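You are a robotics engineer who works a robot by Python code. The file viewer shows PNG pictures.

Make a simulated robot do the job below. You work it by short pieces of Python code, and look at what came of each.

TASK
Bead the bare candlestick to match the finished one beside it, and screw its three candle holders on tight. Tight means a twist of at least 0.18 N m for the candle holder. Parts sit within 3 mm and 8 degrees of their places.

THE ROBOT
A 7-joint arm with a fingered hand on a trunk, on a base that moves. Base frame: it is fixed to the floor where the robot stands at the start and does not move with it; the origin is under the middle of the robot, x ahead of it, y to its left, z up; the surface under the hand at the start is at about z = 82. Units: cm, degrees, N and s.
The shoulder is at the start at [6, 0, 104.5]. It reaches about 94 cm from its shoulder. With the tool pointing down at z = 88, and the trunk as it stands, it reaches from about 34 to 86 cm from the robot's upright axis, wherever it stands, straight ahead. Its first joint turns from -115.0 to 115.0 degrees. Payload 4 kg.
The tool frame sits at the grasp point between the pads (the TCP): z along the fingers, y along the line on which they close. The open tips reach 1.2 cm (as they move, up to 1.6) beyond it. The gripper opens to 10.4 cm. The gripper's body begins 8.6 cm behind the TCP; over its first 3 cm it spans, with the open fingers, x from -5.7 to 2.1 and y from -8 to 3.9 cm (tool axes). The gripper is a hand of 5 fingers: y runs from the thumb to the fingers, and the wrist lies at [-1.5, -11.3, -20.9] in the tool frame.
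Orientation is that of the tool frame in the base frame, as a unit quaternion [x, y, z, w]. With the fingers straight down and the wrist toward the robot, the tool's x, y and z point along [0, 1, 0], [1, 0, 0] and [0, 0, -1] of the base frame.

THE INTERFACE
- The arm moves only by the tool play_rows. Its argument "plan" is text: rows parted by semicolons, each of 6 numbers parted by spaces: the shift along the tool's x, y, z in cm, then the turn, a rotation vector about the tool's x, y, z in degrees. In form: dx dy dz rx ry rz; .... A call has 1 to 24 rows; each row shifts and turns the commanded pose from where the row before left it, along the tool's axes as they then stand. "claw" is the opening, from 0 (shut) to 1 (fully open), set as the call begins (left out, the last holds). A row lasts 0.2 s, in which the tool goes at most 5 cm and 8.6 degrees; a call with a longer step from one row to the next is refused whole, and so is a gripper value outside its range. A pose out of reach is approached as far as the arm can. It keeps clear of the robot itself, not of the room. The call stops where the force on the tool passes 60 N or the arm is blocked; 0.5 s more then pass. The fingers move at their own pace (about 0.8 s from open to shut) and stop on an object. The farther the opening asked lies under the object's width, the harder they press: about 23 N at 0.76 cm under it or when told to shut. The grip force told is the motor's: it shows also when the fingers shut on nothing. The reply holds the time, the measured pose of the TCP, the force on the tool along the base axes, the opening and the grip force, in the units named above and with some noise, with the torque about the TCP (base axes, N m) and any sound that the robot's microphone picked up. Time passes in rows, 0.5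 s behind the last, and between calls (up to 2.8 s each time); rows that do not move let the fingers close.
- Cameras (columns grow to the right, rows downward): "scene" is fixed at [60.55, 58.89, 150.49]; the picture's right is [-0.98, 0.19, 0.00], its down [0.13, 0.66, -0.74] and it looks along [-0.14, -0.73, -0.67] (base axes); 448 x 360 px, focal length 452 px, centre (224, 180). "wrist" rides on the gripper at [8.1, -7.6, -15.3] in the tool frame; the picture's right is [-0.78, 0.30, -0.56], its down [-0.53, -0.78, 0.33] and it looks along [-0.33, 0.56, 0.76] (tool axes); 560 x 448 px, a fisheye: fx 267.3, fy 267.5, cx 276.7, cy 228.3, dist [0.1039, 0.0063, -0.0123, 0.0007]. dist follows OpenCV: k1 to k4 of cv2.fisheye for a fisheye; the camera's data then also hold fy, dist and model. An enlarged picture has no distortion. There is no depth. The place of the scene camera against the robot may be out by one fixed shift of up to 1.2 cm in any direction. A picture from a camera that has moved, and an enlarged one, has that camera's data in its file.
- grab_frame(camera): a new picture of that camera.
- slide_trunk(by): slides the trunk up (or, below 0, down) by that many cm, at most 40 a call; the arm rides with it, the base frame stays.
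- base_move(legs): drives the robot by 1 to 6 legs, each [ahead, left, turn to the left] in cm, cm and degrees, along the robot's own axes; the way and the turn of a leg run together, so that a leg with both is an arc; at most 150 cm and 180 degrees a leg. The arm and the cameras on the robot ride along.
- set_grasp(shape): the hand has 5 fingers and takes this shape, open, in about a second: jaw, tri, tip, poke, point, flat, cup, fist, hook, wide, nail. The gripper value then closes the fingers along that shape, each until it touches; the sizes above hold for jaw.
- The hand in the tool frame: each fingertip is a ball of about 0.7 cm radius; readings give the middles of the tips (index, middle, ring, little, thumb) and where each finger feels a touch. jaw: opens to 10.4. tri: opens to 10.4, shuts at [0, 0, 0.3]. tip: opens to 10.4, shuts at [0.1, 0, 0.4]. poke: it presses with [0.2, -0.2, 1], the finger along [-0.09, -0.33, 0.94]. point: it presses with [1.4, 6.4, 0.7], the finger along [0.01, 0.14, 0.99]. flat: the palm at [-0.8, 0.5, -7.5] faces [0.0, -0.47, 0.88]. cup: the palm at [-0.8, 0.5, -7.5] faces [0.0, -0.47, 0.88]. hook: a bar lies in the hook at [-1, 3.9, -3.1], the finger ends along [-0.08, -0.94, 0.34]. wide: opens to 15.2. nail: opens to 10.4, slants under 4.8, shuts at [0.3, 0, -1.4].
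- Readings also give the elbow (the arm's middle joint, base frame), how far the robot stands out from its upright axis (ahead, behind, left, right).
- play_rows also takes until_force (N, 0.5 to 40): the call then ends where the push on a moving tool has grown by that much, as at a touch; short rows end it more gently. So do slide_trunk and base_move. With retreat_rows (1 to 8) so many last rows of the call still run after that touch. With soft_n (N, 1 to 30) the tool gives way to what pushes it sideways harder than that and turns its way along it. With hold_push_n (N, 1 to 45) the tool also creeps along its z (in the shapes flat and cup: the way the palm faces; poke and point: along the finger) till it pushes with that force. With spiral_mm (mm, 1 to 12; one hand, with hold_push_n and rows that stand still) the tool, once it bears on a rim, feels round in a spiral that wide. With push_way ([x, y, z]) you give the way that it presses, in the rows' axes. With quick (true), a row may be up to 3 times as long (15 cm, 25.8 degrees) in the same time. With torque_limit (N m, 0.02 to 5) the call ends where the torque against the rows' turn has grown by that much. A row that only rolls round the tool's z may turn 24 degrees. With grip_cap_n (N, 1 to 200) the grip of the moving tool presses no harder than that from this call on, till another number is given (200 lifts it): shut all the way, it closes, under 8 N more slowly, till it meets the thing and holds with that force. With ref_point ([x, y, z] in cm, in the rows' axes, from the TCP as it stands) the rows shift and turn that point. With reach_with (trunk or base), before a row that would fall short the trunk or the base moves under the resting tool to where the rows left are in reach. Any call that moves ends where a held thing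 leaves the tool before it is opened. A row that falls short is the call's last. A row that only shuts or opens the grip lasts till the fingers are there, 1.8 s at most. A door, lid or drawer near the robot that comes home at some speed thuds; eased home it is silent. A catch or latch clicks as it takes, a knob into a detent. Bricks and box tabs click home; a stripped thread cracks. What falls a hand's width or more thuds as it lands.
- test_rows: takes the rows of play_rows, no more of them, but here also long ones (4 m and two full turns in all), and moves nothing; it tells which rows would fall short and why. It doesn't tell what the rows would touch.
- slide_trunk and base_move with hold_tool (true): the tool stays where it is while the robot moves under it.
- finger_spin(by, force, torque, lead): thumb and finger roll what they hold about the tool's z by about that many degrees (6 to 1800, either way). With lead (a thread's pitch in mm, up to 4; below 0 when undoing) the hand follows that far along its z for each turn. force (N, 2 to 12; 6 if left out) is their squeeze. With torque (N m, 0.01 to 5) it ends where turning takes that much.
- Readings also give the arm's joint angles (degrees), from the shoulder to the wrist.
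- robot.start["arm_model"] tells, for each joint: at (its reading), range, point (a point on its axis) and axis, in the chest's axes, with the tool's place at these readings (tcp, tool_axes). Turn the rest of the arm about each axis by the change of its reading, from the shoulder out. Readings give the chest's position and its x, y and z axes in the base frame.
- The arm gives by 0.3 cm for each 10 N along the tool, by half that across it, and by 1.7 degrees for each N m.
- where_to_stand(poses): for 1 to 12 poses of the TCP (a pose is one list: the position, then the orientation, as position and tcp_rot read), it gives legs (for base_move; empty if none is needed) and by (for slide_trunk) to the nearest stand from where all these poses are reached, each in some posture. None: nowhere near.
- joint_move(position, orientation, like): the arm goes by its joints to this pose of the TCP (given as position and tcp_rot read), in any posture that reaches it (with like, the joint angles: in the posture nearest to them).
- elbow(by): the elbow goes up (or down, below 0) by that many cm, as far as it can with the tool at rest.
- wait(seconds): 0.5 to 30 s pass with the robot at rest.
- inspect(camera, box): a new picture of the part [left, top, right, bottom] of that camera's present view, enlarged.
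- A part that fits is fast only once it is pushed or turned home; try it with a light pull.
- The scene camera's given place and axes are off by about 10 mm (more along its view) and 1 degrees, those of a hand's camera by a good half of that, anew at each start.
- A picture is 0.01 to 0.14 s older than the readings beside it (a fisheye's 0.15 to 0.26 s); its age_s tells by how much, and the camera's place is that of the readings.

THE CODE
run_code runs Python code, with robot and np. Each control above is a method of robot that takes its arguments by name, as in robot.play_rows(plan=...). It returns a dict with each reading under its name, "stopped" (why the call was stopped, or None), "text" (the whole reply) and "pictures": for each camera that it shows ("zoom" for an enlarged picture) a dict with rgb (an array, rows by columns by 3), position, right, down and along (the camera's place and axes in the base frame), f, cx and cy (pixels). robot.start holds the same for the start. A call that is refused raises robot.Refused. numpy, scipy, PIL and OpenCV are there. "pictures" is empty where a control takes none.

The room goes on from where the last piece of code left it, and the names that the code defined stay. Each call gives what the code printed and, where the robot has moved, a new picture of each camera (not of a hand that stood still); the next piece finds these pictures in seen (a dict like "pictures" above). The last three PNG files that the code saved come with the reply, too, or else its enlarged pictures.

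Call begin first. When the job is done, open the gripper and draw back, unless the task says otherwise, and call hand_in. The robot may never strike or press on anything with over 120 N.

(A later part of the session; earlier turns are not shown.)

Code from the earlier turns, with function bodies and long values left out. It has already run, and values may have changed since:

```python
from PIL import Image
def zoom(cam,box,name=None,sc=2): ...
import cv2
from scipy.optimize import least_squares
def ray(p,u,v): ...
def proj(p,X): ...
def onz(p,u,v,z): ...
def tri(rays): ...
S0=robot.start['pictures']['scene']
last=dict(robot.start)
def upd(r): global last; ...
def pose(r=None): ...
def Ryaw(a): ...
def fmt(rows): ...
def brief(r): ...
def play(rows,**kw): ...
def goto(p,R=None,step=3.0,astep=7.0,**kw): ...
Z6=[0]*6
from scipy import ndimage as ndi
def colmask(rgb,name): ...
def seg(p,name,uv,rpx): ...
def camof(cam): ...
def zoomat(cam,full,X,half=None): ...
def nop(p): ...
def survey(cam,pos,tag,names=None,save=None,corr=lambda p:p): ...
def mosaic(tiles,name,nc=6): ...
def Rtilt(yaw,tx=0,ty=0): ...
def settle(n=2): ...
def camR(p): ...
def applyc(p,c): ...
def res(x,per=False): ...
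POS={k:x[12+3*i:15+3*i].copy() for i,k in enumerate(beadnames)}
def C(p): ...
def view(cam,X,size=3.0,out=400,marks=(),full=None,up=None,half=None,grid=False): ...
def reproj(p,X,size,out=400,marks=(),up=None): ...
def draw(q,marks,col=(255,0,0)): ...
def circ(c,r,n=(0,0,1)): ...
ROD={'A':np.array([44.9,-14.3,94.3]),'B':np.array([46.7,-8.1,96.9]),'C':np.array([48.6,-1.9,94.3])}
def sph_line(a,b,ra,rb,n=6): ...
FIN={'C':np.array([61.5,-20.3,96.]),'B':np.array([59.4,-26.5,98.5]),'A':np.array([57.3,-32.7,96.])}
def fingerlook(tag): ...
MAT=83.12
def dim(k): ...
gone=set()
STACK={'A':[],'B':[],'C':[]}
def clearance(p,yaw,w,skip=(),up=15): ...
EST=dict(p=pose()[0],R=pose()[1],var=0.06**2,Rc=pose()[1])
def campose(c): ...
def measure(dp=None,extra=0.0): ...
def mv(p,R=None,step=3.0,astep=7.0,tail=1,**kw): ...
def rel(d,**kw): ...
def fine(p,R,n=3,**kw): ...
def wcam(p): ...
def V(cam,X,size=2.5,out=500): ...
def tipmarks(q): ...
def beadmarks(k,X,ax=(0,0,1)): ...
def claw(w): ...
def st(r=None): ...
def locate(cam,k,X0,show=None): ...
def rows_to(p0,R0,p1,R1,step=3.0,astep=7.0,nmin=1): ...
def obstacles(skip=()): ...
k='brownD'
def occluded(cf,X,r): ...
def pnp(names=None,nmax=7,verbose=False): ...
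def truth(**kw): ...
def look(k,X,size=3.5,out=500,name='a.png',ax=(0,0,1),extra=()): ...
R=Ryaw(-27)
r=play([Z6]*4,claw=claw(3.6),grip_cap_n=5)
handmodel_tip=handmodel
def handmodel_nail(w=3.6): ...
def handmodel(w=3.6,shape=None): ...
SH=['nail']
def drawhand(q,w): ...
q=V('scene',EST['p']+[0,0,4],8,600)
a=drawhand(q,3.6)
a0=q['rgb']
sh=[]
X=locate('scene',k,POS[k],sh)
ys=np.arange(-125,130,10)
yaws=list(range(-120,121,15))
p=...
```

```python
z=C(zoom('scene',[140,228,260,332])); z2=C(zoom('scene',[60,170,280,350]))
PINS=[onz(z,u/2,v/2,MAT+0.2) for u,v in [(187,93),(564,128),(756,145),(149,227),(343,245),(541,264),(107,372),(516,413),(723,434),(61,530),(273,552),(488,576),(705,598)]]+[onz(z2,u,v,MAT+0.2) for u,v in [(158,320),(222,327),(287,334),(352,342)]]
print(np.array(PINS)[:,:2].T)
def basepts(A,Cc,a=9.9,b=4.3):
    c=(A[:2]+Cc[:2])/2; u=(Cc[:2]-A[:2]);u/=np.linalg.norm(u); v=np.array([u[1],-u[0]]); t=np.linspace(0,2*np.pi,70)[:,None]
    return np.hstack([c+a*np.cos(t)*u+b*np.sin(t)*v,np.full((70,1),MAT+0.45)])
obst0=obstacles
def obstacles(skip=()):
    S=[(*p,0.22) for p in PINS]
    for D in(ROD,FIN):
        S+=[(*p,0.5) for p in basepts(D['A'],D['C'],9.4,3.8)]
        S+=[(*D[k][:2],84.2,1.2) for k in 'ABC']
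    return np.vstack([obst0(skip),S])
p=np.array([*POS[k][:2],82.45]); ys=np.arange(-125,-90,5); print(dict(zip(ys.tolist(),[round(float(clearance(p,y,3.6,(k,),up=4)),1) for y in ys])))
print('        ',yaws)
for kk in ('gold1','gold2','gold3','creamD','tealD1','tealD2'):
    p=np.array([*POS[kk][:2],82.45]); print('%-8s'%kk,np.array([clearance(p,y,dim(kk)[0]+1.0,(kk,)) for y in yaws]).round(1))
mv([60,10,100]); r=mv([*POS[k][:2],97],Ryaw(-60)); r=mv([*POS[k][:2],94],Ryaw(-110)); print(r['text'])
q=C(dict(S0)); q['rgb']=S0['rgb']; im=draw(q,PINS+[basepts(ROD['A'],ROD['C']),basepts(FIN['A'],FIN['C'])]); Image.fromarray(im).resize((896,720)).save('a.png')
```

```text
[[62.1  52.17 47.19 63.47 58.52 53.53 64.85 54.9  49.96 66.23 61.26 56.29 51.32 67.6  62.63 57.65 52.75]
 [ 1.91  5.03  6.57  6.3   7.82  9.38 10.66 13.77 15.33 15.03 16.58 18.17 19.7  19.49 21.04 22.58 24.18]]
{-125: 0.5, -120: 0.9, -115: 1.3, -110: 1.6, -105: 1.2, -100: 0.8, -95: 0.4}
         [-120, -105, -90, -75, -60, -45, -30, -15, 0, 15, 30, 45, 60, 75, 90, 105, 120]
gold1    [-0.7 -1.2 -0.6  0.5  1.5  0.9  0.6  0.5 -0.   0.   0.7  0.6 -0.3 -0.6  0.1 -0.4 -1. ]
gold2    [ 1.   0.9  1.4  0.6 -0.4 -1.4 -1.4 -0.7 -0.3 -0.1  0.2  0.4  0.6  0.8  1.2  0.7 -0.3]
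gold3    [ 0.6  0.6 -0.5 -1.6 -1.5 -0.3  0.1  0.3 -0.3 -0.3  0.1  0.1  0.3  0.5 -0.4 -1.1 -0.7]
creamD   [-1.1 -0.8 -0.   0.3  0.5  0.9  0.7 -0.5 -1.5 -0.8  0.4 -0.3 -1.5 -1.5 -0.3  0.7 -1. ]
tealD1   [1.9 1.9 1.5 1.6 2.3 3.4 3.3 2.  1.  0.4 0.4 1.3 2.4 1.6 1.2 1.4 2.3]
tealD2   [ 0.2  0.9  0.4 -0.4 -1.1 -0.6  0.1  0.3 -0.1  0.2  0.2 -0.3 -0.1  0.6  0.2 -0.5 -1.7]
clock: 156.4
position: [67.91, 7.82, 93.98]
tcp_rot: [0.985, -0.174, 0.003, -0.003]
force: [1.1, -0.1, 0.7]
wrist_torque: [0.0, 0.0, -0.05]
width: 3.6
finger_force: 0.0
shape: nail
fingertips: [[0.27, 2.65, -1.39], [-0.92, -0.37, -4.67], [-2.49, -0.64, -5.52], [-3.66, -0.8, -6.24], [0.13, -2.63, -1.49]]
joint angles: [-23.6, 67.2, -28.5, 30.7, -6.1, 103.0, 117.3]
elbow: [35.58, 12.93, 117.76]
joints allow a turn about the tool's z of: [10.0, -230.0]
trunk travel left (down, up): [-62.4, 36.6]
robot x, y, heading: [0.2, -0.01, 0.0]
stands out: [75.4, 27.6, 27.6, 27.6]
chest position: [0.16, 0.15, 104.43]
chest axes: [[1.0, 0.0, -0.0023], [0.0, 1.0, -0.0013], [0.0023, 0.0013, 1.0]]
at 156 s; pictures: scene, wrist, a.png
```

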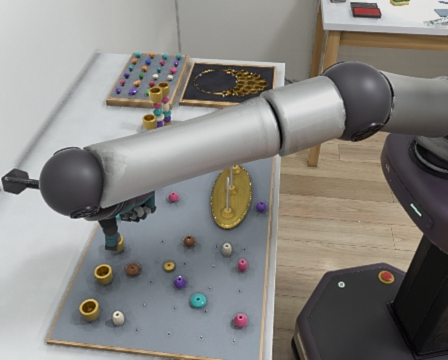

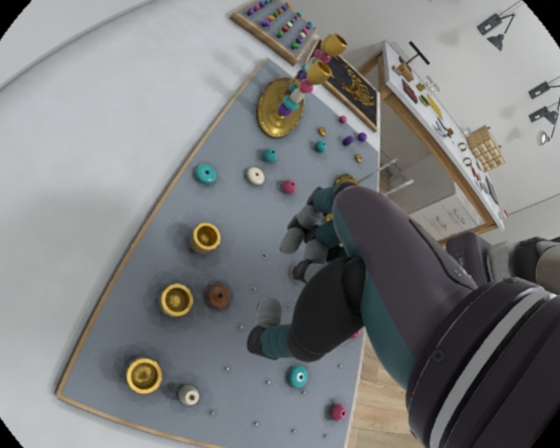

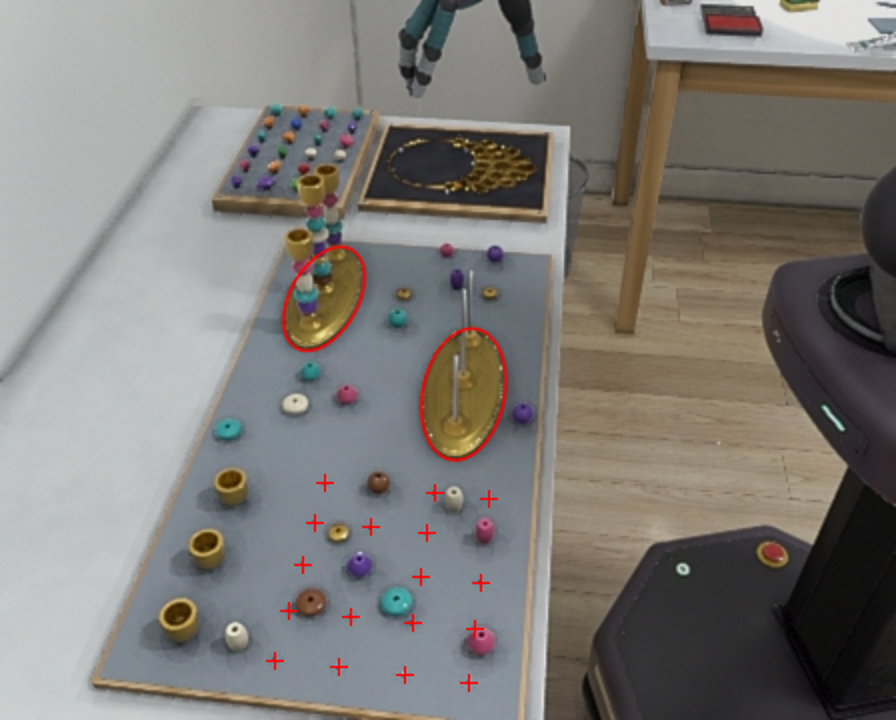

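```python
def above(k,R,inh,z):
    p=POS[k]-R.apply([inh[0],inh[1],0]); p[2]=z; return p
def inhand(k): return EST['R'].inv().apply(POS[k]-EST['p'])
R=Ryaw(-110); inh=(0.2,-0.03)
r=mv(above(k,R,inh,86),R,step=1.2); truth(); print(inhand(k),r['joint angles'],r['elbow'],r['stopped'])
r=mv(above(k,R,inh,84),R,step=0.5,until_force=3); truth(); print(inhand(k))
r=mv(above(k,R,inh,83.1),R,step=0.3,until_force=3); truth(verbose=True); print(inhand(k)); st()
look(k,POS[k],4.5)
```

```text
[0.19 0.05 2.48] [-24.6, 71.7, -27.6, 35.7, -5.0, 95.0, 121.0] [36.26, 13.93, 115.65] None
[ 0.32 -0.1   0.25]
['brownD', 'tealD2', 'tealD1', 'creamD', 'pinkB1', 'tealB', 'tealR'] res [0.01 0.01 0.03 0.02 0.02 0.04 0.01] sd [0.02 0.02 0.02 0.06 0.11 0.05]
[ 0.18 -0.05 -0.53]
est [67.6   7.7  83.13] rot [  -0.77   -0.01 -110.11] F [0.9, 0.2, 0.2] T [0.05, -0.01, -0.01] w 3.6 ff 0.0 tips [0.27, 2.65, -1.39] [0.13, -2.63, -1.49] stop None
at 162 s; pictures: scene, wrist, a.png
```

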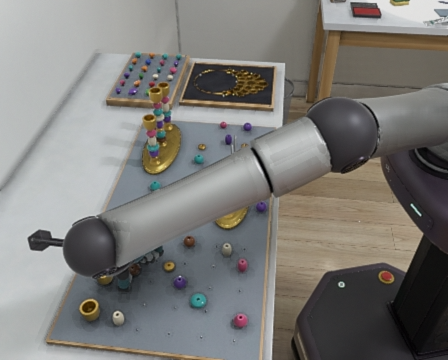

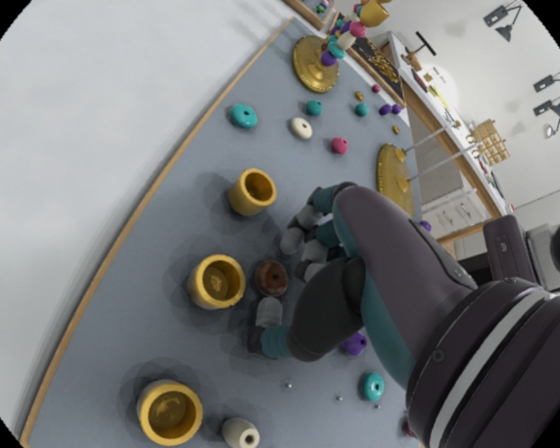

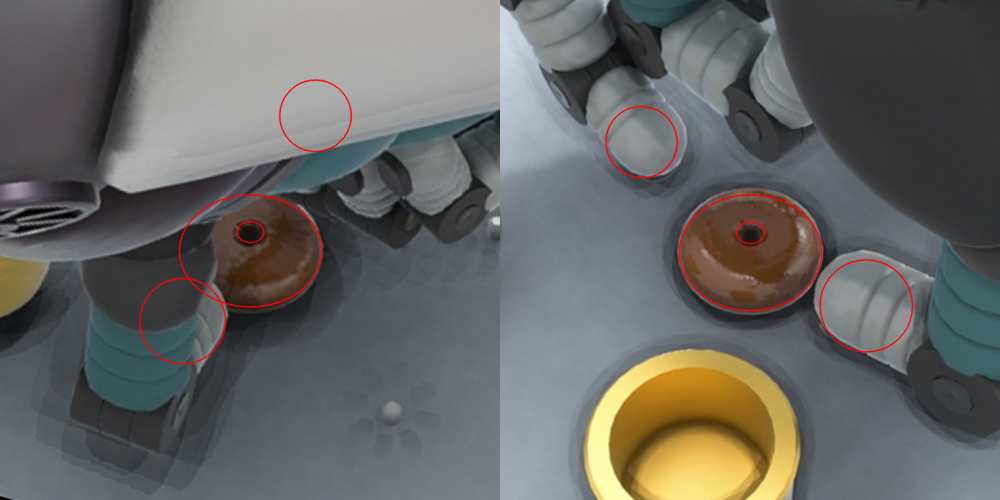

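```python
r=mv(above(k,R,inh,82.0),R,step=0.2,until_force=2.5,tail=0); truth(); print(inhand(k),r.get('touch')); st()
r=play([Z6]*3,claw=0,grip_cap_n=5,hold_push_n=3); print(r['text']); measure(np.zeros(3),0.1); truth(); print(inhand(k))
INH=inhand(k)
look(k,POS[k],2.5,name='a.png')
gone.add(k)
r=rel([0,0,1.6],step=0.8); truth(); st(); print(r.get('touch'))
look(k,EST['p']+EST['R'].apply(INH),2.5,name='b.png')
```

```text
STOP stopped in row 8: the force on the tool changed by as much as was asked; the commanded pose now lies on the row's line, as far along as the tool got
[ 0.22 -0.04 -1.28] [[0.42, 2.1, -0.62], None, None, None, None]
est [67.57  7.73 82.38] rot [  -0.08   -0.21 -110.17] F [-0.6, 0.2, 2.3] T [-0.05, 0.01, -0.02] w 3.55 ff 0.0 tips [0.27, 2.65, -1.39] [0.13, -2.63, -1.49] stop stopped in row 8: the force on the tool changed by as much as was asked; the commanded pose now lies on the row's line, as far along as the tool got
clock: 166.7
position: [67.53, 7.68, 82.3]
tcp_rot: [0.985, -0.174, -0.001, 0.001]
force: [-0.9, 1.1, 3.0]
mean force: [0.12, 1.43, 2.72]
wrist_torque: [-0.05, -0.04, 0.01]
width: 2.0
finger_force: 5.2
shape: nail
fingertips: [[0.34, 1.75, -1.39], [-0.9, -0.34, -5.72], [-2.51, -0.61, -6.33], [-3.54, -0.59, -6.83], [0.25, -1.87, -1.5]]
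touch: [[0.42, 1.16, -1.21], -, -, -, [0.24, -1.3, -1.35]]
joint angles: [-24.4, 74.9, -27.3, 35.8, -4.5, 92.2, 122.5]
elbow: [36.85, 14.23, 113.55]
joints allow a turn about the tool's z of: [20.0, -240.0]
trunk travel left (down, up): [-62.5, 36.5]
robot x, y, heading: [0.2, -0.01, 0.0]
stands out: [75.6, 27.6, 27.6, 27.6]
chest position: [0.13, 0.17, 104.43]
chest axes: [[1.0, 0.0001, -0.002], [-0.0001, 1.0, -0.0015], [0.002, 0.0015, 1.0]]
[ 0.2  -0.01 -1.32]
est [67.63  7.64 83.72] rot [   0.03   -0.1  -110.06] F [0.5, 0.3, -0.7] T [-0.01, 0.0, -0.03] w 1.94 ff 5.1 tips [0.34, 1.75, -1.39] [0.25, -1.87, -1.5] stop None
[[0.25, 1.23, -1.31], None, None, None, [0.24, -1.16, -1.31]]
at 168 s; pictures: scene, wrist, a.png, b.png
```

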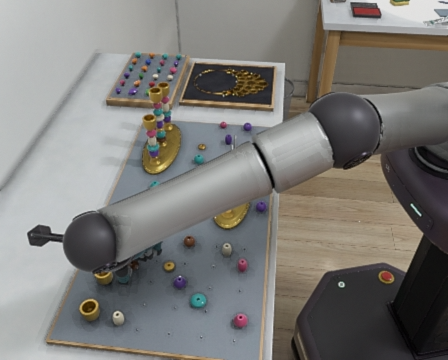

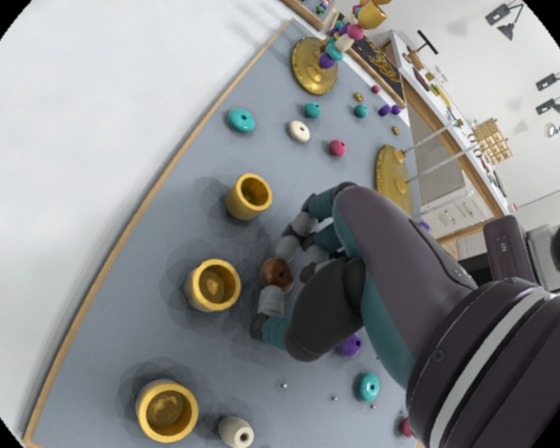

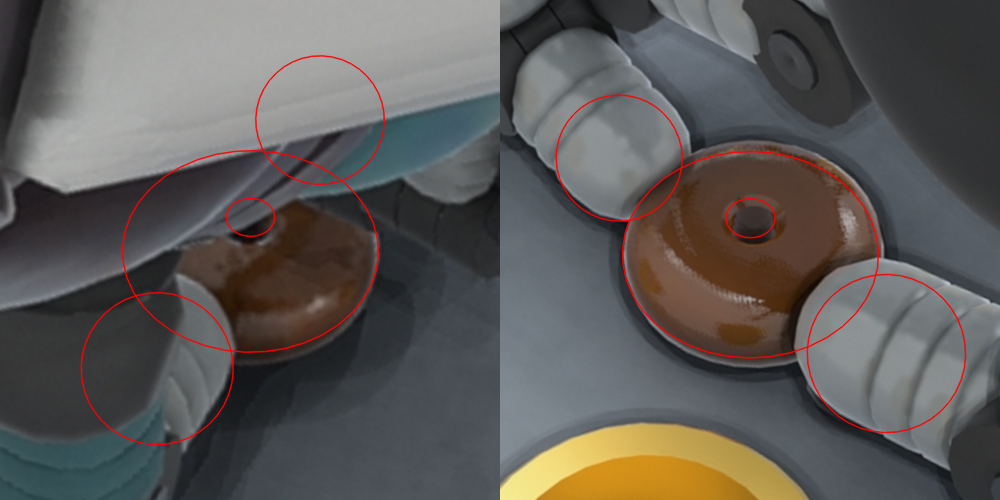

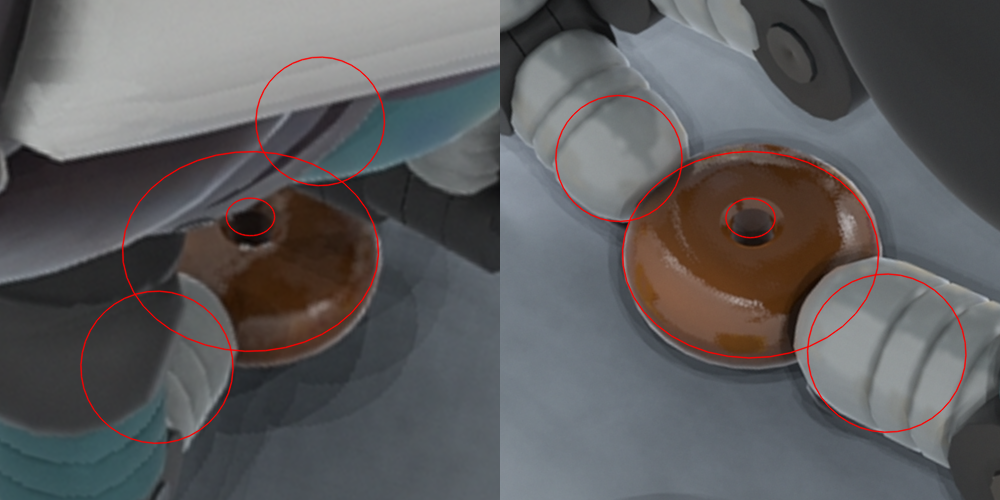

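```python
def bpos(): return EST['p']+EST['R'].apply(INH)
def mvb(X,R,**kw): return mv(np.array(X,float)-R.apply(INH),R,**kw)
def rodmarks(n):
    T=ROD[n]; return [circ(T,0.1),circ(T-[0,0,0.17],0.2),circ(T-[0,0,1.0],0.2),circ(T-[0,0,2.0],0.2)]
INH=np.array([0.2,-0.01,-1.27])
r=rel([0,0,12],step=2); print(r['width'],r['stopped'])
r=mv([60,4,101],Ryaw(-50)); print(r['width'],r['stopped'])
R=Ryaw(10); r=mvb(ROD['B']+[0,0,5],R); print(r['width'],r['stopped'],r['joint angles'])
r=mvb(ROD['B']+[0,0,2.6],R,step=0.8); st(); print(truth(verbose=True),bpos()-ROD['B'])
qs=look(k,bpos(),3.0,600,extra=rodmarks('B'))
```

```text
1.94 None
1.86 None
1.91 None [12.7, 3.4, -9.5, 117.4, 38.5, 32.3, -60.1]
est [46.72 -8.17 97.86] rot [ 0.1  -0.24 10.1 ] F [-0.5, -0.8, 0.0] T [0.02, 0.0, -0.01] w 1.91 ff 5.3 tips [0.31, 1.56, -1.39] [0.22, -1.83, -1.49] stop None
['purpR2', 'pinkB1', 'creamO1', 'brownS', 'gold2', 'purpO', 'creamD'] res [0.01 0.01 0.01 0.   0.02 0.02 0.  ] sd [0.03 0.03 0.02 0.1  0.09 0.04]
[46.74 -8.19 97.79] [-0.04  0.02  2.43]
at 179 s; pictures: scene, wrist, a.png
```

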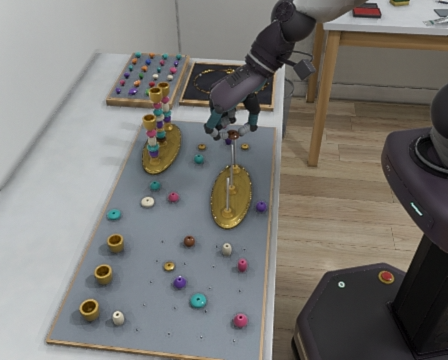

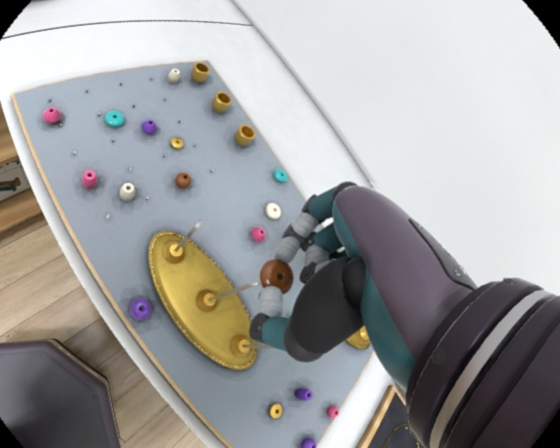

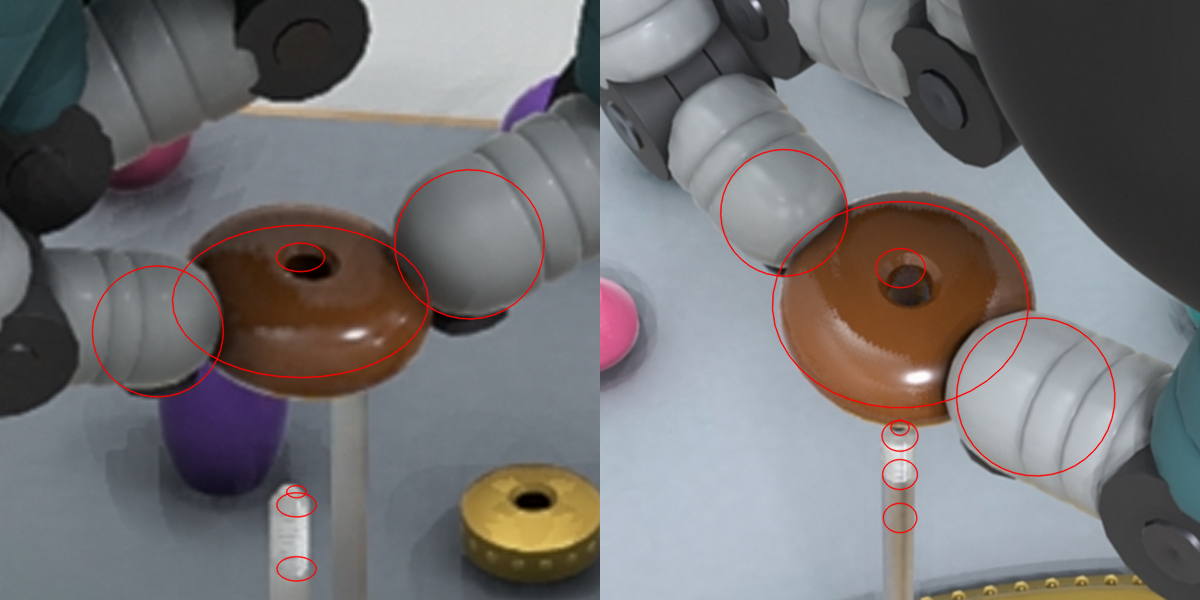

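```python
def rodfind(q,n,zs=(1.3,2.6),T=None):
    """horizontal offset (cm) of the rod's axis from the model, from its two edges"""
    T=ROD[n] if T is None else T
    a=T-q['position']; rt=np.cross(a,[0,0,1.]); rt/=np.linalg.norm(rt); s=np.arange(-0.6,0.601,0.01)
    img=q['rgb'].astype(np.float32); prof=[]
    for z in np.linspace(*zs,25):
        uv=np.array([proj(q,T-[0,0,z]+rt*x) for x in s],np.float32)
        prof.append(cv2.remap(img,uv[None,:,0],uv[None,:,1],cv2.INTER_LINEAR)[0])
    P=np.array(prof); G=np.linalg.norm(ndi.gaussian_filter1d(P,1.2,axis=1,order=1),axis=2); g=np.sqrt(np.median(G,axis=0))
    best=max(((g[i-h]+g[i+h+e])-0.5*abs(g[i-h]-g[i+h+e]),s[i]+e*0.005) for i in range(30,91) for h in(19,20) for e in(0,1))
    return best[1],rt
tl=[]
for n in 'ABC':
    A=[];b=[]
    for c in('scene','wrist'):
        q=V(c,ROD[n]-[0,0,1],2,300); o,rt=rodfind(q,n,(0.3,2.2)); A.append(rt[:2]); b.append(o)
        T=ROD[n]+o*rt; tl.append(draw(q,[circ(T,0.1),circ(T-[0,0,1],0.2),circ(T-[0,0,2],0.2)]))
    print(n,b,np.linalg.solve(A,b))
mosaic(tl[::2]+tl[1::2],'a.png',3)
```

```text
A [np.float64(-0.0599999999999995), np.float64(-0.009999999999999454)] [ 0.05 -0.06]
B [np.float64(-0.07499999999999951), np.float64(-0.014999999999999462)] [ 0.07 -0.03]
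C [np.float64(-0.06999999999999951), np.float64(5.551115123125783e-16)] [ 0.07 -0.  ]
at 179 s; pictures: a.png
```

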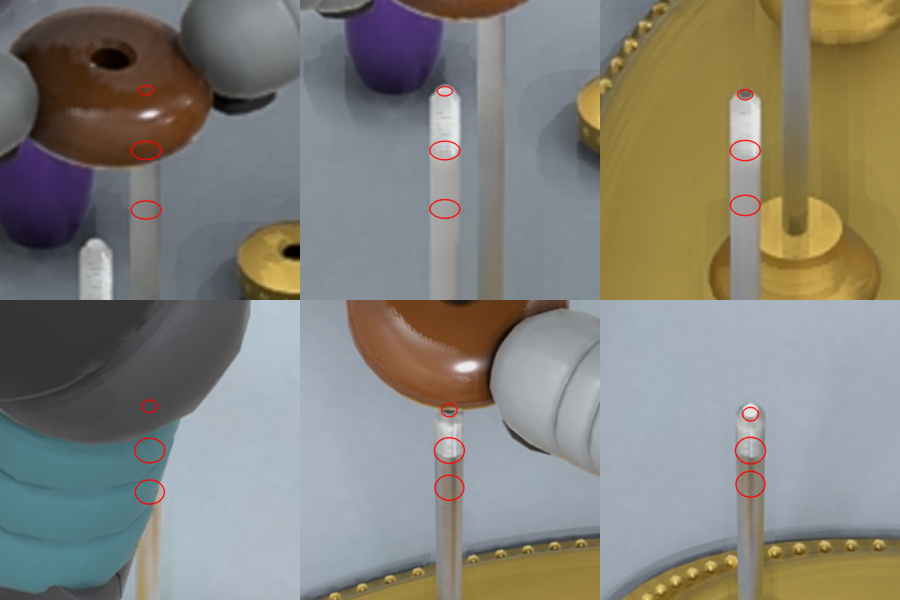

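```python
for n in 'ABC': ROD[n]=ROD[n]+[0.07,-0.02,0]
def profile(k):
    d,h=dim(k); t=np.linspace(-1,1,41)
    ty='G' if k.startswith('gold') else k.rstrip('0123456789')[-1]
    if ty in'RS': z=t*h/2; r=np.sqrt((d/2)**2-z**2)
    elif ty=='O': z=t*h/2; r=d/2*np.sqrt(1-(z/1.55)**2)
    elif ty=='D': a=t*np.pi/2; z=h/2*np.sin(a); r=d/2-0.62+0.62*np.cos(a)
    elif ty=='G': z=np.array([-.4,-.25,.25,.4]); r=np.array([.35,.925,.925,.35])
    elif ty=='B': z=np.array([-.9,-.2,0,.2,.9]); r=np.array([.43,1.0,1.085,1.0,.43])
    return r,z
ANG=np.linspace(0,2*np.pi,120,endpoint=False)
def support(k,q,c,ax):
    a=c-q['position']; L=np.linalg.norm(a); a=a/L; rt=np.cross(a,[0,0,1.]); rt/=np.linalg.norm(rt); dn=np.cross(a,rt)
    N=np.cos(ANG)[:,None]*rt+np.sin(ANG)[:,None]*dn; s=N@ax; r,z=profile(k)
    return N,(np.sqrt(1-s**2)[:,None]*r+s[:,None]*z).max(1),a,L
def outline(k,q,c,ax):
    N,h,a,L=support(k,q,c,ax); dh=(np.roll(h,-1)-np.roll(h,1))/(2*ANG[1]); T=(np.roll(N,-1,0)-np.roll(N,1,0))/(2*np.sin(ANG[1]))
    P=c+N*h[:,None]+T*dh[:,None]; return np.vstack([P,P[:1]])
def fingermask(q,grow=0.12):
    m=np.zeros(q['rgb'].shape[:2],np.uint8); ft=np.array(last['fingertips']); p,R=EST['p'],EST['R']
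    for i,rr,sg in((0,0.68,1),(4,0.82,-1)):
        dirn=np.array([0,sg*0.98,-0.18]) if SH[0]=='nail' else np.array([0,sg*0.5,-0.87])
        for t in np.linspace(0,2.5,10):
            X=p+R.apply(ft[i]+dirn*t); u=proj(q,X); cv2.circle(m,(int(u[0]),int(u[1])),int(q['f']*(rr+grow)/np.linalg.norm(X-q['position'])),1,-1)
    return m>0
def edges(k,q,c,ax,span=0.3):
    """edge points found along the normals of the model outline"""
    N,h,a,L=support(k,q,c,ax); P=outline(k,q,c,ax)[:-1]; fm=fingermask(q); s=np.arange(-span-0.1,span+0.101,0.01)
    f=colmask(q['rgb'],k).astype(np.float32); lum=cv2.GaussianBlur(q['rgb'].astype(np.float32),(0,0),1.2); out=[]
    cpx=proj(q,c); ppc=q['f']/L; yy,xx=np.mgrid[:f.shape[0],:f.shape[1]]; rr=np.hypot(xx-cpx[0],yy-cpx[1])/ppc
    fg=np.median(f[(rr<0.7)&~fm]); bg=np.median(f[(rr>1.6)&(rr<2.2)]); thr=bg+0.3*(fg-bg)
    # resample the outline evenly
    d=np.r_[0,np.cumsum(np.linalg.norm(np.diff(np.vstack([P,P[:1]]),axis=0),axis=1))]; tt=np.linspace(0,d[-1],70,endpoint=False)
    PP=np.array([np.interp(tt,d,np.r_[P[:,j],P[0,j]]) for j in range(3)]).T; NN=np.array([np.interp(tt,d,np.r_[N[:,j],N[0,j]]) for j in range(3)]).T
    for p,n in zip(PP,NN):
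        u0=proj(q,p); du=proj(q,p+n*0.01)-u0; uv=(u0+s[:,None]/0.01*du).astype(np.float32)
        v=cv2.remap(f,uv[None,:,0],uv[None,:,1],cv2.INTER_LINEAR)[0]
        ins=v>thr
        if ins[:10].mean()<0.6 or ins[-8:].any(): continue
        i=np.where(ins)[0][-1]
        e=uv[i]
        if not(0<=e[0]<f.shape[1] and 0<=e[1]<f.shape[0]) or fm[int(e[1]),int(e[0])]: continue
        out.append(e)
    return np.array(out)
def holefind(k,q,c,ax):
    top=c+ax*(dim(k)[1]/2-0.06); u=proj(q,top); ppc=q['f']/np.linalg.norm(top-q['position'])
    g=cv2.GaussianBlur(q['rgb'].astype(np.float32).max(2),(0,0),1.5); yy,xx=np.mgrid[:g.shape[0],:g.shape[1]]; rr=np.hypot(xx-u[0],yy-u[1])/ppc
    dog=cv2.GaussianBlur(np.log(g+8),(0,0),0.09*ppc)-cv2.GaussianBlur(np.log(g+8),(0,0),0.3*ppc)
    i=np.argmin(np.where(rr<0.4,dog,9)); r2=np.hypot(xx-xx.flat[i],yy-yy.flat[i])/ppc
    lo=np.percentile(g[r2<0.15],50); hi=np.median(g[(r2>0.3)&(r2<0.42)])
    if lo>0.85*hi: return None
    lab,_=ndi.label((g<(lo+hi)/2)&(r2<0.42)); l=lab.flat[i]
    if l==0: return None
    m=lab==l; A=m.sum()/ppc**2
    if not 0.04<A<0.25: return None
    return np.array([(xx[m].min()+xx[m].max())/4+xx[m].mean()/2,(yy[m].min()+yy[m].max())/4+yy[m].mean()/2])
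def axof(t): v=np.array([t[0],t[1],1.]); return v/np.linalg.norm(v)
def beadfit(k,qs,c0,t0=(0,0),vsd=0.06):
    x=np.r_[c0,t0,np.zeros(len(qs)),0]
    for it in range(2):
        E=[edges(k,q,x[:3],axof(x[3:5]),0.3 if it==0 else 0.15) for q in qs]; Hs=[holefind(k,q,x[:3],axof(x[3:5])) for q in qs]
        D=[np.array([ray(q,*e)[1] for e in Ee]) if len(Ee) else np.zeros((0,3)) for q,Ee in zip(qs,E)]
        def f(x):
            out=[]; ax=axof(x[3:5])
            for j,q in enumerate(qs):
                c=x[:3]+([0,0,x[-1]] if q['position'][2]<140 else 0)
                N,h,a,L=support(k,q,c,ax)
                if len(D[j]): P=q['position']+D[j]/(D[j]@a)[:,None]*L-c; out+=list(((P@N.T-h).max(1)-x[5+j])/0.05)
                if Hs[j] is not None: out+=list((proj(q,c+ax*(dim(k)[1]/2-0.07))-Hs[j])/(q['f']/L)/np.array([0.015,0.03]))
            return np.r_[out,(x[:3]-c0)/0.3,(x[3:5]-t0)/0.15,x[5:-1]/0.02,x[-1]/vsd]
        x=least_squares(f,x,loss='soft_l1').x
    c,ax=x[:3],axof(x[3:5]); ims=[]
    for j,q in enumerate(qs):
        cc=c+([0,0,x[-1]] if q['position'][2]<140 else 0)
        im=draw(q,[outline(k,q,cc,ax),circ(cc+ax*(dim(k)[1]/2-0.07),0.24,ax)])
        for e in E[j]: cv2.circle(im,(int(e[0]),int(e[1])),1,(255,255,0),-1)
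        if Hs[j] is not None: cv2.circle(im,(int(Hs[j][0]),int(Hs[j][1])),2,(0,255,0),-1)
        ims.append(im)
    return c,ax,ims
AX=np.array([0,0,-1.])
def sight(k,n,out=440,usepnp=True):
    """pose of the held bead against rod n; updates INH, AX; gives offset of the lower hole from the tip"""
    global INH,AX
    if usepnp: truth(nmax=5)
    X=bpos(); M=(X+ROD[n]-[0,0,1.2])/2; size=max(2.4,(X[2]-ROD[n][2])/2+1.9)
    qw=V('wrist',M,size,out); zs=(max(0.3,2.6-(X[2]-ROD[n][2])),max(0.3,2.6-(X[2]-ROD[n][2]))+1.0)
    o,rt=rodfind(qw,n,zs); qw['position']=qw['position']-o*rt; EST['p']=EST['p']-o*rt
    qsn=V('scene',M,size,out); o2,rt2=rodfind(qsn,n,(0.3,1.3))
    a0=EST['R'].apply(AX); c,ax,ims=beadfit(k,[qsn,qw],bpos(),a0[:2]/a0[2])
    INH=EST['R'].inv().apply(c-EST['p']); AX=EST['R'].inv().apply(ax)
    low=c-ax*dim(k)[1]/2; e=low-ROD[n]
    for im,q in zip(ims,(qsn,qw)):
        q2=dict(q);q2['rgb']=im; im[:]=draw(q2,[circ(ROD[n],0.1),circ(ROD[n]-[0,0,1],0.2)],(0,255,255))
    print('lower hole - tip',e,'tilt',np.degrees(ax[:2]).round(1),'inh',INH,'rod off w %.2f s %.2f'%(o,o2),'w',last['width'])
    return e,ax,ims
e,ax,ims=sight(k,'B'); mosaic(ims,'a.png')
```

```text
lower hole - tip [-0.14 -0.02  1.83] tilt [-3.7  2.2] inh [ 0.16 -0.1  -1.2 ] rod off w 0.02 s -0.00 w 1.91
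at 179 s; pictures: a.png
```

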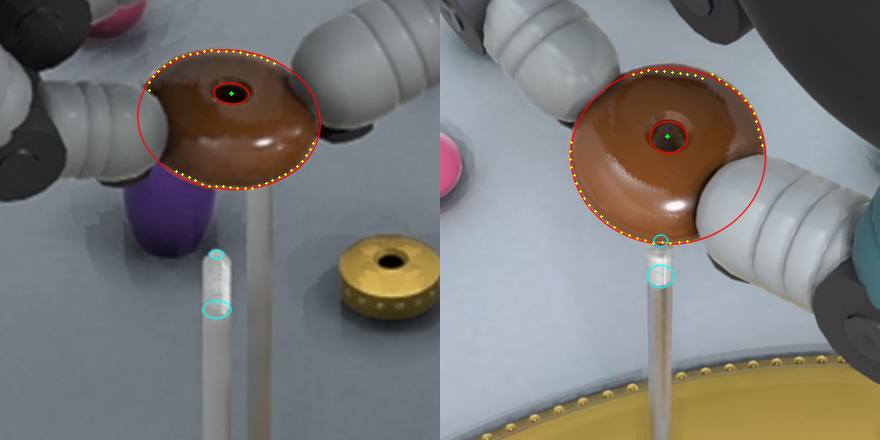

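```python
def servo(k,n,e,R,hs=(0.9,0.45,0.2),tol=0.06):
    for h in hs:
        r=mv(EST['p']+np.array([-e[0],-e[1],h-e[2]]),R,step=0.35); e,ax,ims=sight(k,n)
    for i in range(3):
        if np.hypot(*e[:2])<tol: break
        r=mv(EST['p']+np.array([-e[0],-e[1],0]),R,step=0.35); e,ax,ims=sight(k,n)
    return e,ax,ims
e,ax,ims=servo(k,'B',e,R)
r=rel([0,0,-(e[2]+0.7)],step=0.15,until_force=2.0); st(); e,ax,ims2=sight(k,'B')
mosaic(ims+ims2,'a.png',2)
```

```text
lower hole - tip [0.02 0.07 0.83] tilt [-0.2  4.3] inh [ 0.16 -0.07 -1.12] rod off w -0.00 s -0.01 w 1.83
lower hole - tip [-0.09  0.07  0.53] tilt [-0.7  4.5] inh [ 0.2  -0.12 -1.1 ] rod off w -0.00 s 0.01 w 1.87
lower hole - tip [0.04 0.02 0.13] tilt [-1.4  3.4] inh [ 0.12 -0.03 -1.07] rod off w -0.01 s 0.01 w 1.87
STOP stopped in row 5: the force on the tool changed by as much as was asked; the commanded pose now lies on the row's line, as far along as the tool got
est [46.95 -8.05 95.95] rot [ 0.07  0.   10.07] F [1.0, 0.0, 0.1] T [-0.02, 0.02, -0.02] w 1.9 ff 5.5 tips [0.26, 1.73, -1.31] [0.24, -1.81, -1.47] stop stopped in row 5: the force on the tool changed by as much as was asked; the commanded pose now lies on the row's line, as far along as the tool got
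lower hole - tip [ 0.12  0.08 -0.1 ] tilt [-1.6  3.5] inh [ 0.14 -0.04 -1.16] rod off w -0.02 s 0.02 w 1.9
at 183 s; pictures: scene, wrist, a.png
```

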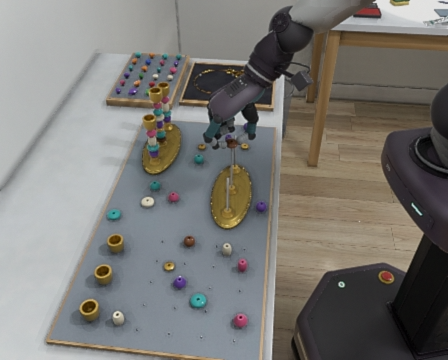

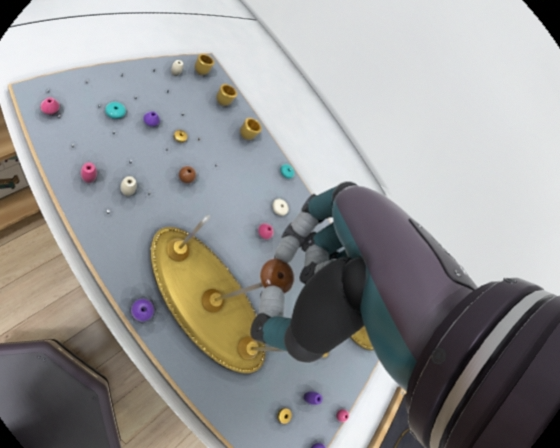

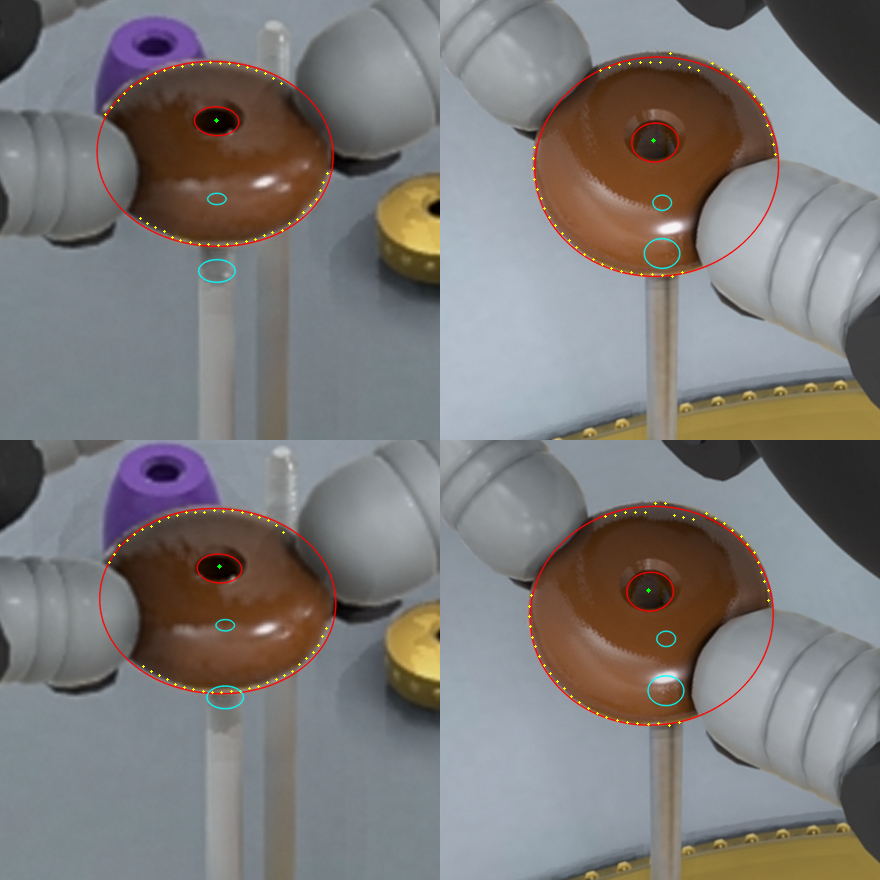

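```python
for i in range(6):
    off=np.hypot(*e[:2]); dz=0 if (off>0.1 and e[2]>-0.25) else -0.2 if e[2]>-0.3 else -0.4
    r=mv(EST['p']+np.array([-e[0],-e[1],dz]),R,step=0.15,until_force=2.5); print(r['force'],bool(r['stopped'])); e,ax,ims=sight(k,'B')
    if e[2]<-0.8: break
mosaic(ims,'a.png',2)
```

```text
[-0.2, -0.4, -0.3] False
lower hole - tip [-0.06 -0.03 -0.06] tilt [-1.3  3.5] inh [ 0.17 -0.07 -1.23] rod off w -0.02 s -0.00 w 1.9
[-0.1, -0.3, -0.3] False
lower hole - tip [-0.02 -0.04 -0.31] tilt [-1.2  1.7] inh [ 0.16 -0.05 -1.11] rod off w -0.02 s -0.01 w 1.89
[-1.7, 0.0, 0.2] False
lower hole - tip [ 0.03  0.01 -0.67] tilt [-2.6  2.5] inh [ 0.2  -0.1  -1.11] rod off w -0.02 s -0.30 w 1.86
[-0.4, 0.0, 0.3] False
lower hole - tip [-0.01 -0.   -1.05] tilt [-2.7  3.8] inh [ 0.22 -0.1  -1.14] rod off w -0.02 s -0.10 w 1.86
at 188 s; pictures: scene, wrist, a.png
```

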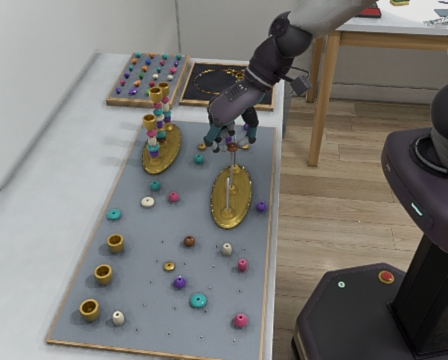

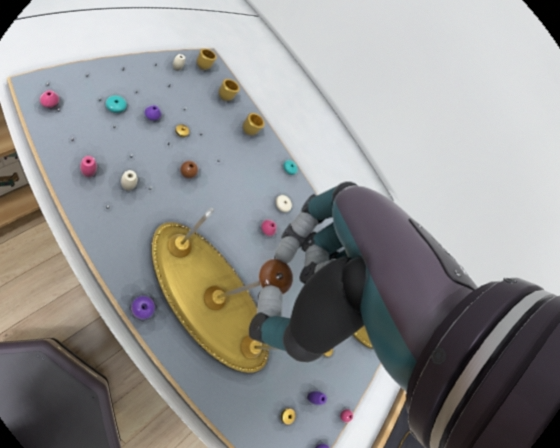

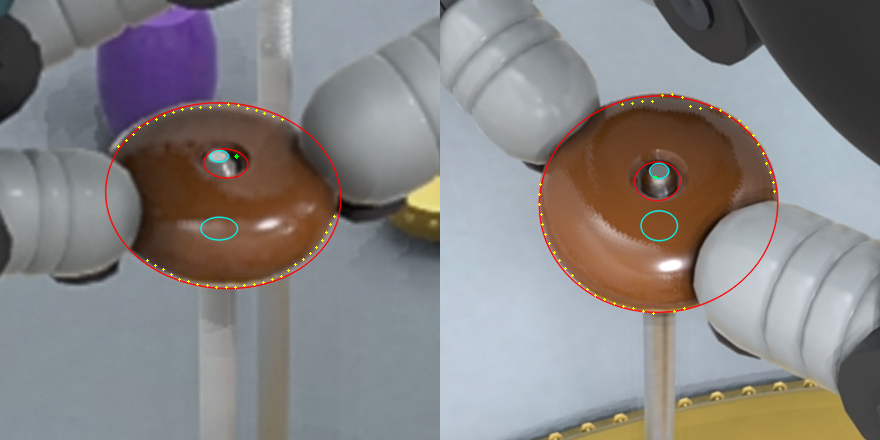

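```python
print([round(float(clearance(EST['p']-[0,0,d],10,2.0,('B',),up=0)),1) for d in (0,2,3,4)])
for i in range(3):
    r=rel([0,0,-1.2],step=0.4,until_force=3); print(r['force'],r.get('touch'),r['width'])
    if r['stopped']: break
truth(nmax=5); print(bpos()-ROD['B'])
look(k,bpos()+[0,0,2],4.5,name='a.png')
```

```text
[5.2, 4.4, 3.7, 3.1]
[-1.8, -0.2, 0.0] [[0.3, 1.17, -1.15], None, None, None, [0.2, -1.3, -0.9]] 1.86
[0.5, 0.0, -0.7] [[0.27, 1.22, -1.25], None, None, None, [0.17, -1.35, -1.01]] 1.85
[-1.4, 0.7, -0.9] [[0.33, 1.22, -1.28], None, None, None, [0.24, -1.3, -0.95]] 1.85
[-0.07  0.06 -4.02]
at 192 s; pictures: scene, wrist, a.png
```

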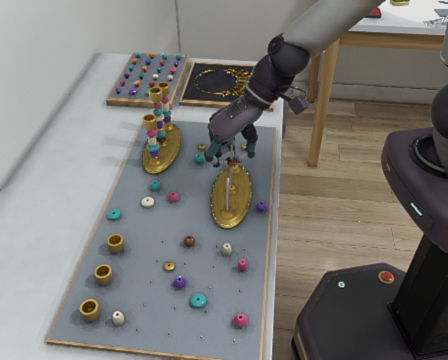

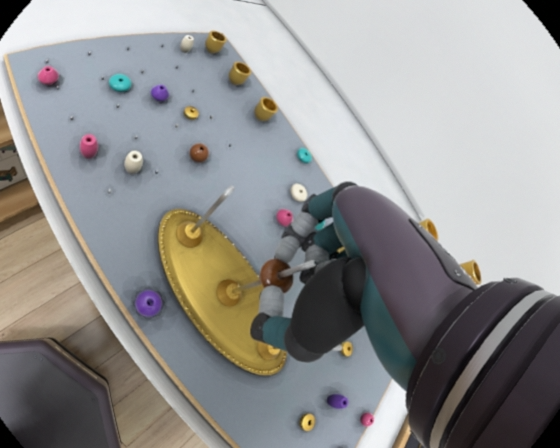

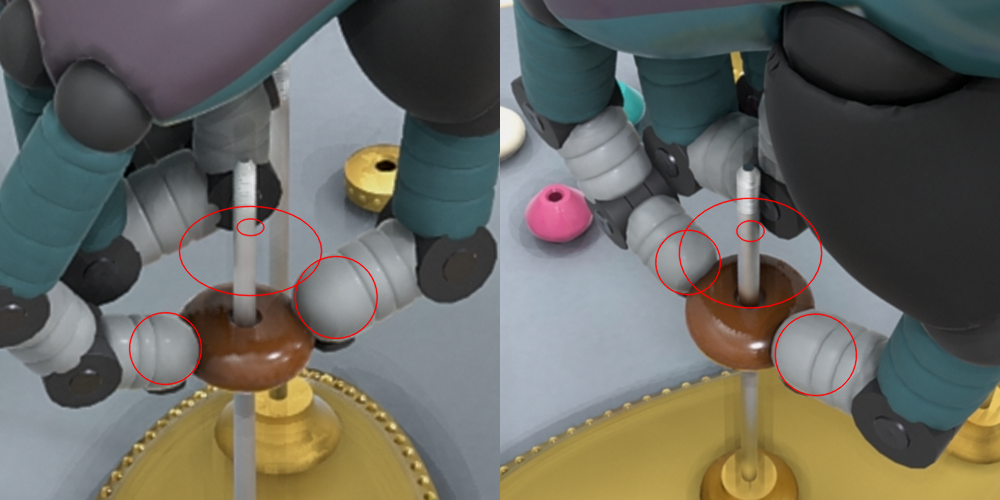

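```python
r=rel([0,0,-1.0],step=0.4,until_force=3); print(r['force'],r.get('touch'),r['width'])
r=play([Z6]*4,claw=claw(3.6)); print(r['text'][-300:]); measure(np.zeros(3)); STACK['B'].append(k)
r=rel([0,0,9],step=1.2); st()
def stackview(name='a.png'):
    qs=[V(c,ROD['B']-[0,0,6],10,600) for c in('scene','wrist')]
    mosaic([draw(q,[circ(ROD[n],0.1) for n in 'ABC']) for q in qs],name); return qs
stackview()
```

```text
[-0.6, 1.0, 0.3] [[0.24, 1.24, -1.21], None, None, None, [0.22, -1.34, -0.97]] 1.85
, 138.55]
joints allow a turn about the tool's z of: [20.0, -200.0]
trunk travel left (down, up): [-62.5, 36.5]
robot x, y, heading: [0.2, -0.01, 0.0]
stands out: [53.3, 27.6, 27.6, 27.6]
chest position: [0.3, -0.02, 104.35]
chest axes: [[1.0, 0.0, -0.001], [0.0, 1.0, -0.0003], [0.001, 0.0003, 1.0]]
est [46.84 -8.26 99.22] rot [ 0.06  0.02 10.1 ] F [0.3, -0.8, 0.6] T [0.0, -0.01, -0.01] w 3.49 ff 0.0 tips [0.23, 2.49, -1.24] [0.19, -2.6, -1.46] stop None
at 198 s; pictures: scene, wrist, a.png
```

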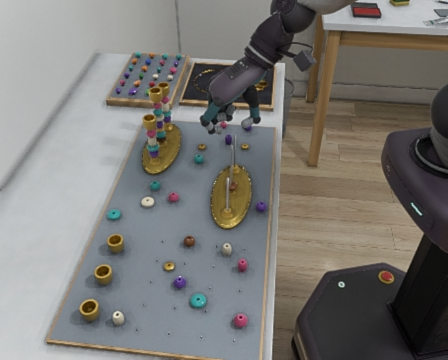

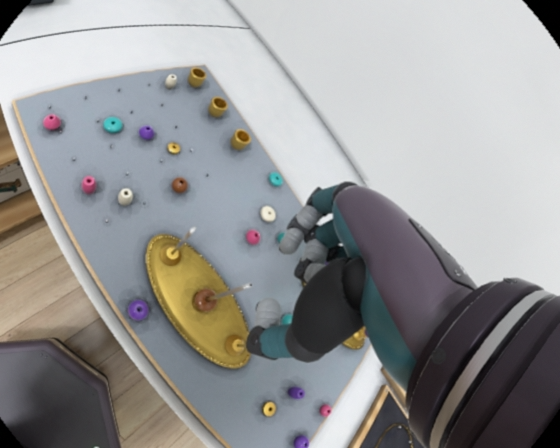

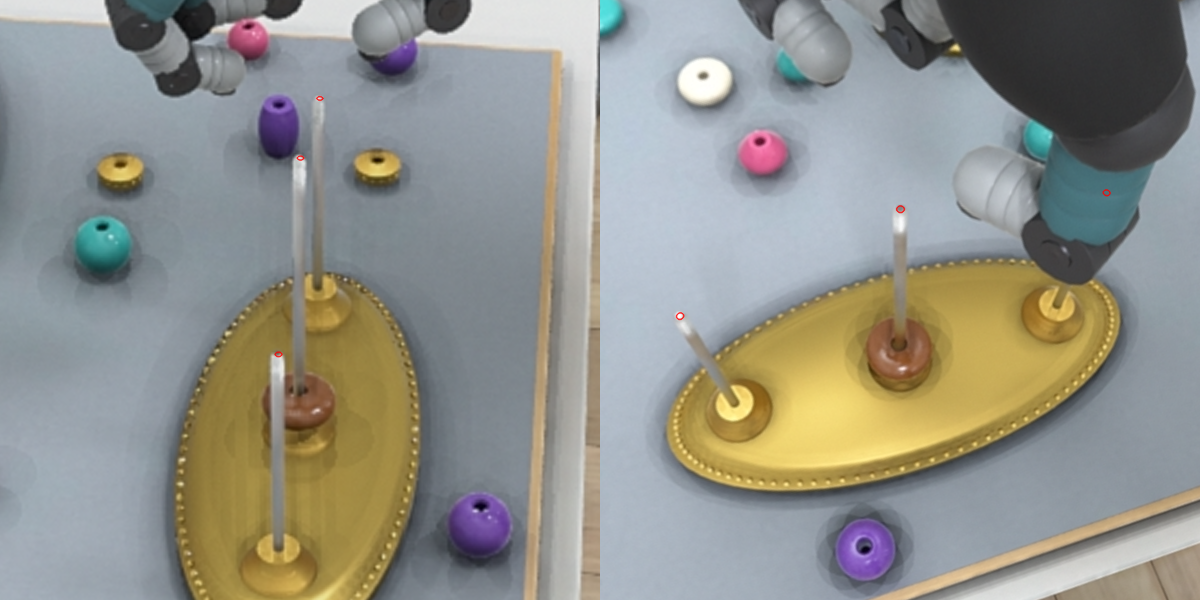

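```python
def shape(s,w):
    if last['shape']!=s: upd(robot.set_grasp(shape=s))
    SH[0]=s; play([Z6]*2,claw=claw(w)); measure(np.zeros(3))
def bestyaw(k,s,w,inh,pref=10,want=1.3,rng=(-110,100)):
    old=SH[0]; SH[0]=s; res=[]
    for y in np.arange(rng[0],rng[1]+1,5):
        c=clearance(POS[k]-Ryaw(y).apply(inh),y,w,(k,)); res.append((min(c,want)-abs(y-pref)*0.003,y,c))
    SH[0]=old; _,y,c=max(res); print(k,s,'yaw',y,'clear %.1f'%c); return y
ZT=102.5
def travel(xy,R,z=None):
    if EST['p'][2]<ZT-0.5: 
        r=mv([*EST['p'][:2],ZT],step=2.5,tail=0)
        if r['stopped']: return r
    return mv([*xy[:2],z or ZT],R,step=3.5,astep=8,tail=0)
def approach(k,R,inh,hs=(4,1.5,0.7,0.3,0),tol=0.05):
    T=POS[k]-R.apply(inh); travel(T,R)
    for i,h in enumerate(hs):
        r=mv(T+[0,0,h],R,step=1.6 if i==0 else 0.5,**({} if i==0 else dict(until_force=3))); truth(nmax=6); print(h,inhand(k)-inh,end=' | ')
        if r['stopped']: return False
    for i in range(4):
        e=inhand(k)-inh
        if abs(e[0])<tol and abs(e[1])<2*tol and abs(e[2])<tol*1.2: break
        r=mv(T,R,step=0.3,until_force=3); truth(nmax=6); print(inhand(k)-inh,end=' | ')
    print(); return True
def holdfit(k,out=440):
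    global INH,AX
    X=bpos(); qs=[V(c,X,2.3,out) for c in('scene','wrist')]; a0=EST['R'].apply(AX)
    c,ax,ims=beadfit(k,qs,X,a0[:2]/a0[2],vsd=0.04); INH=EST['R'].inv().apply(c-EST['p']); AX=EST['R'].inv().apply(ax)
    print('inh',INH,'tilt',np.degrees(ax[:2]).round(1),'w',last['width'],'ff',last['finger_force'],'tips',last['fingertips'][0],last['fingertips'][4],'touch',[t for t in (last.get('touch') or []) if t]); return ims
k='tealR'; inh=np.array([0,-0.04,0.35]); w=dim(k)[0]+1.1
mv([*EST['p'][:2],ZT]); shape('tip',w); R=Ryaw(bestyaw(k,'tip',w,inh))
ok=approach(k,R,inh); look(k,POS[k],3.5,440)
```

```text
tealR tip yaw 10 clear 2.0
4 [-0.01 -0.06  4.18] | 1.5 [-0.1   0.02  1.33] | 0.7 [0.12 0.02 0.72] | 0.3 [-0.01 -0.01  0.36] | 0 [ 0.02  0.04 -0.09] | [-0.07  0.02 -0.02] | [-0.07 -0.02  0.07] | [-0.02 -0.05  0.06] | [ 0.07  0.01 -0.07] |
at 216 s; pictures: scene, wrist, a.png
```

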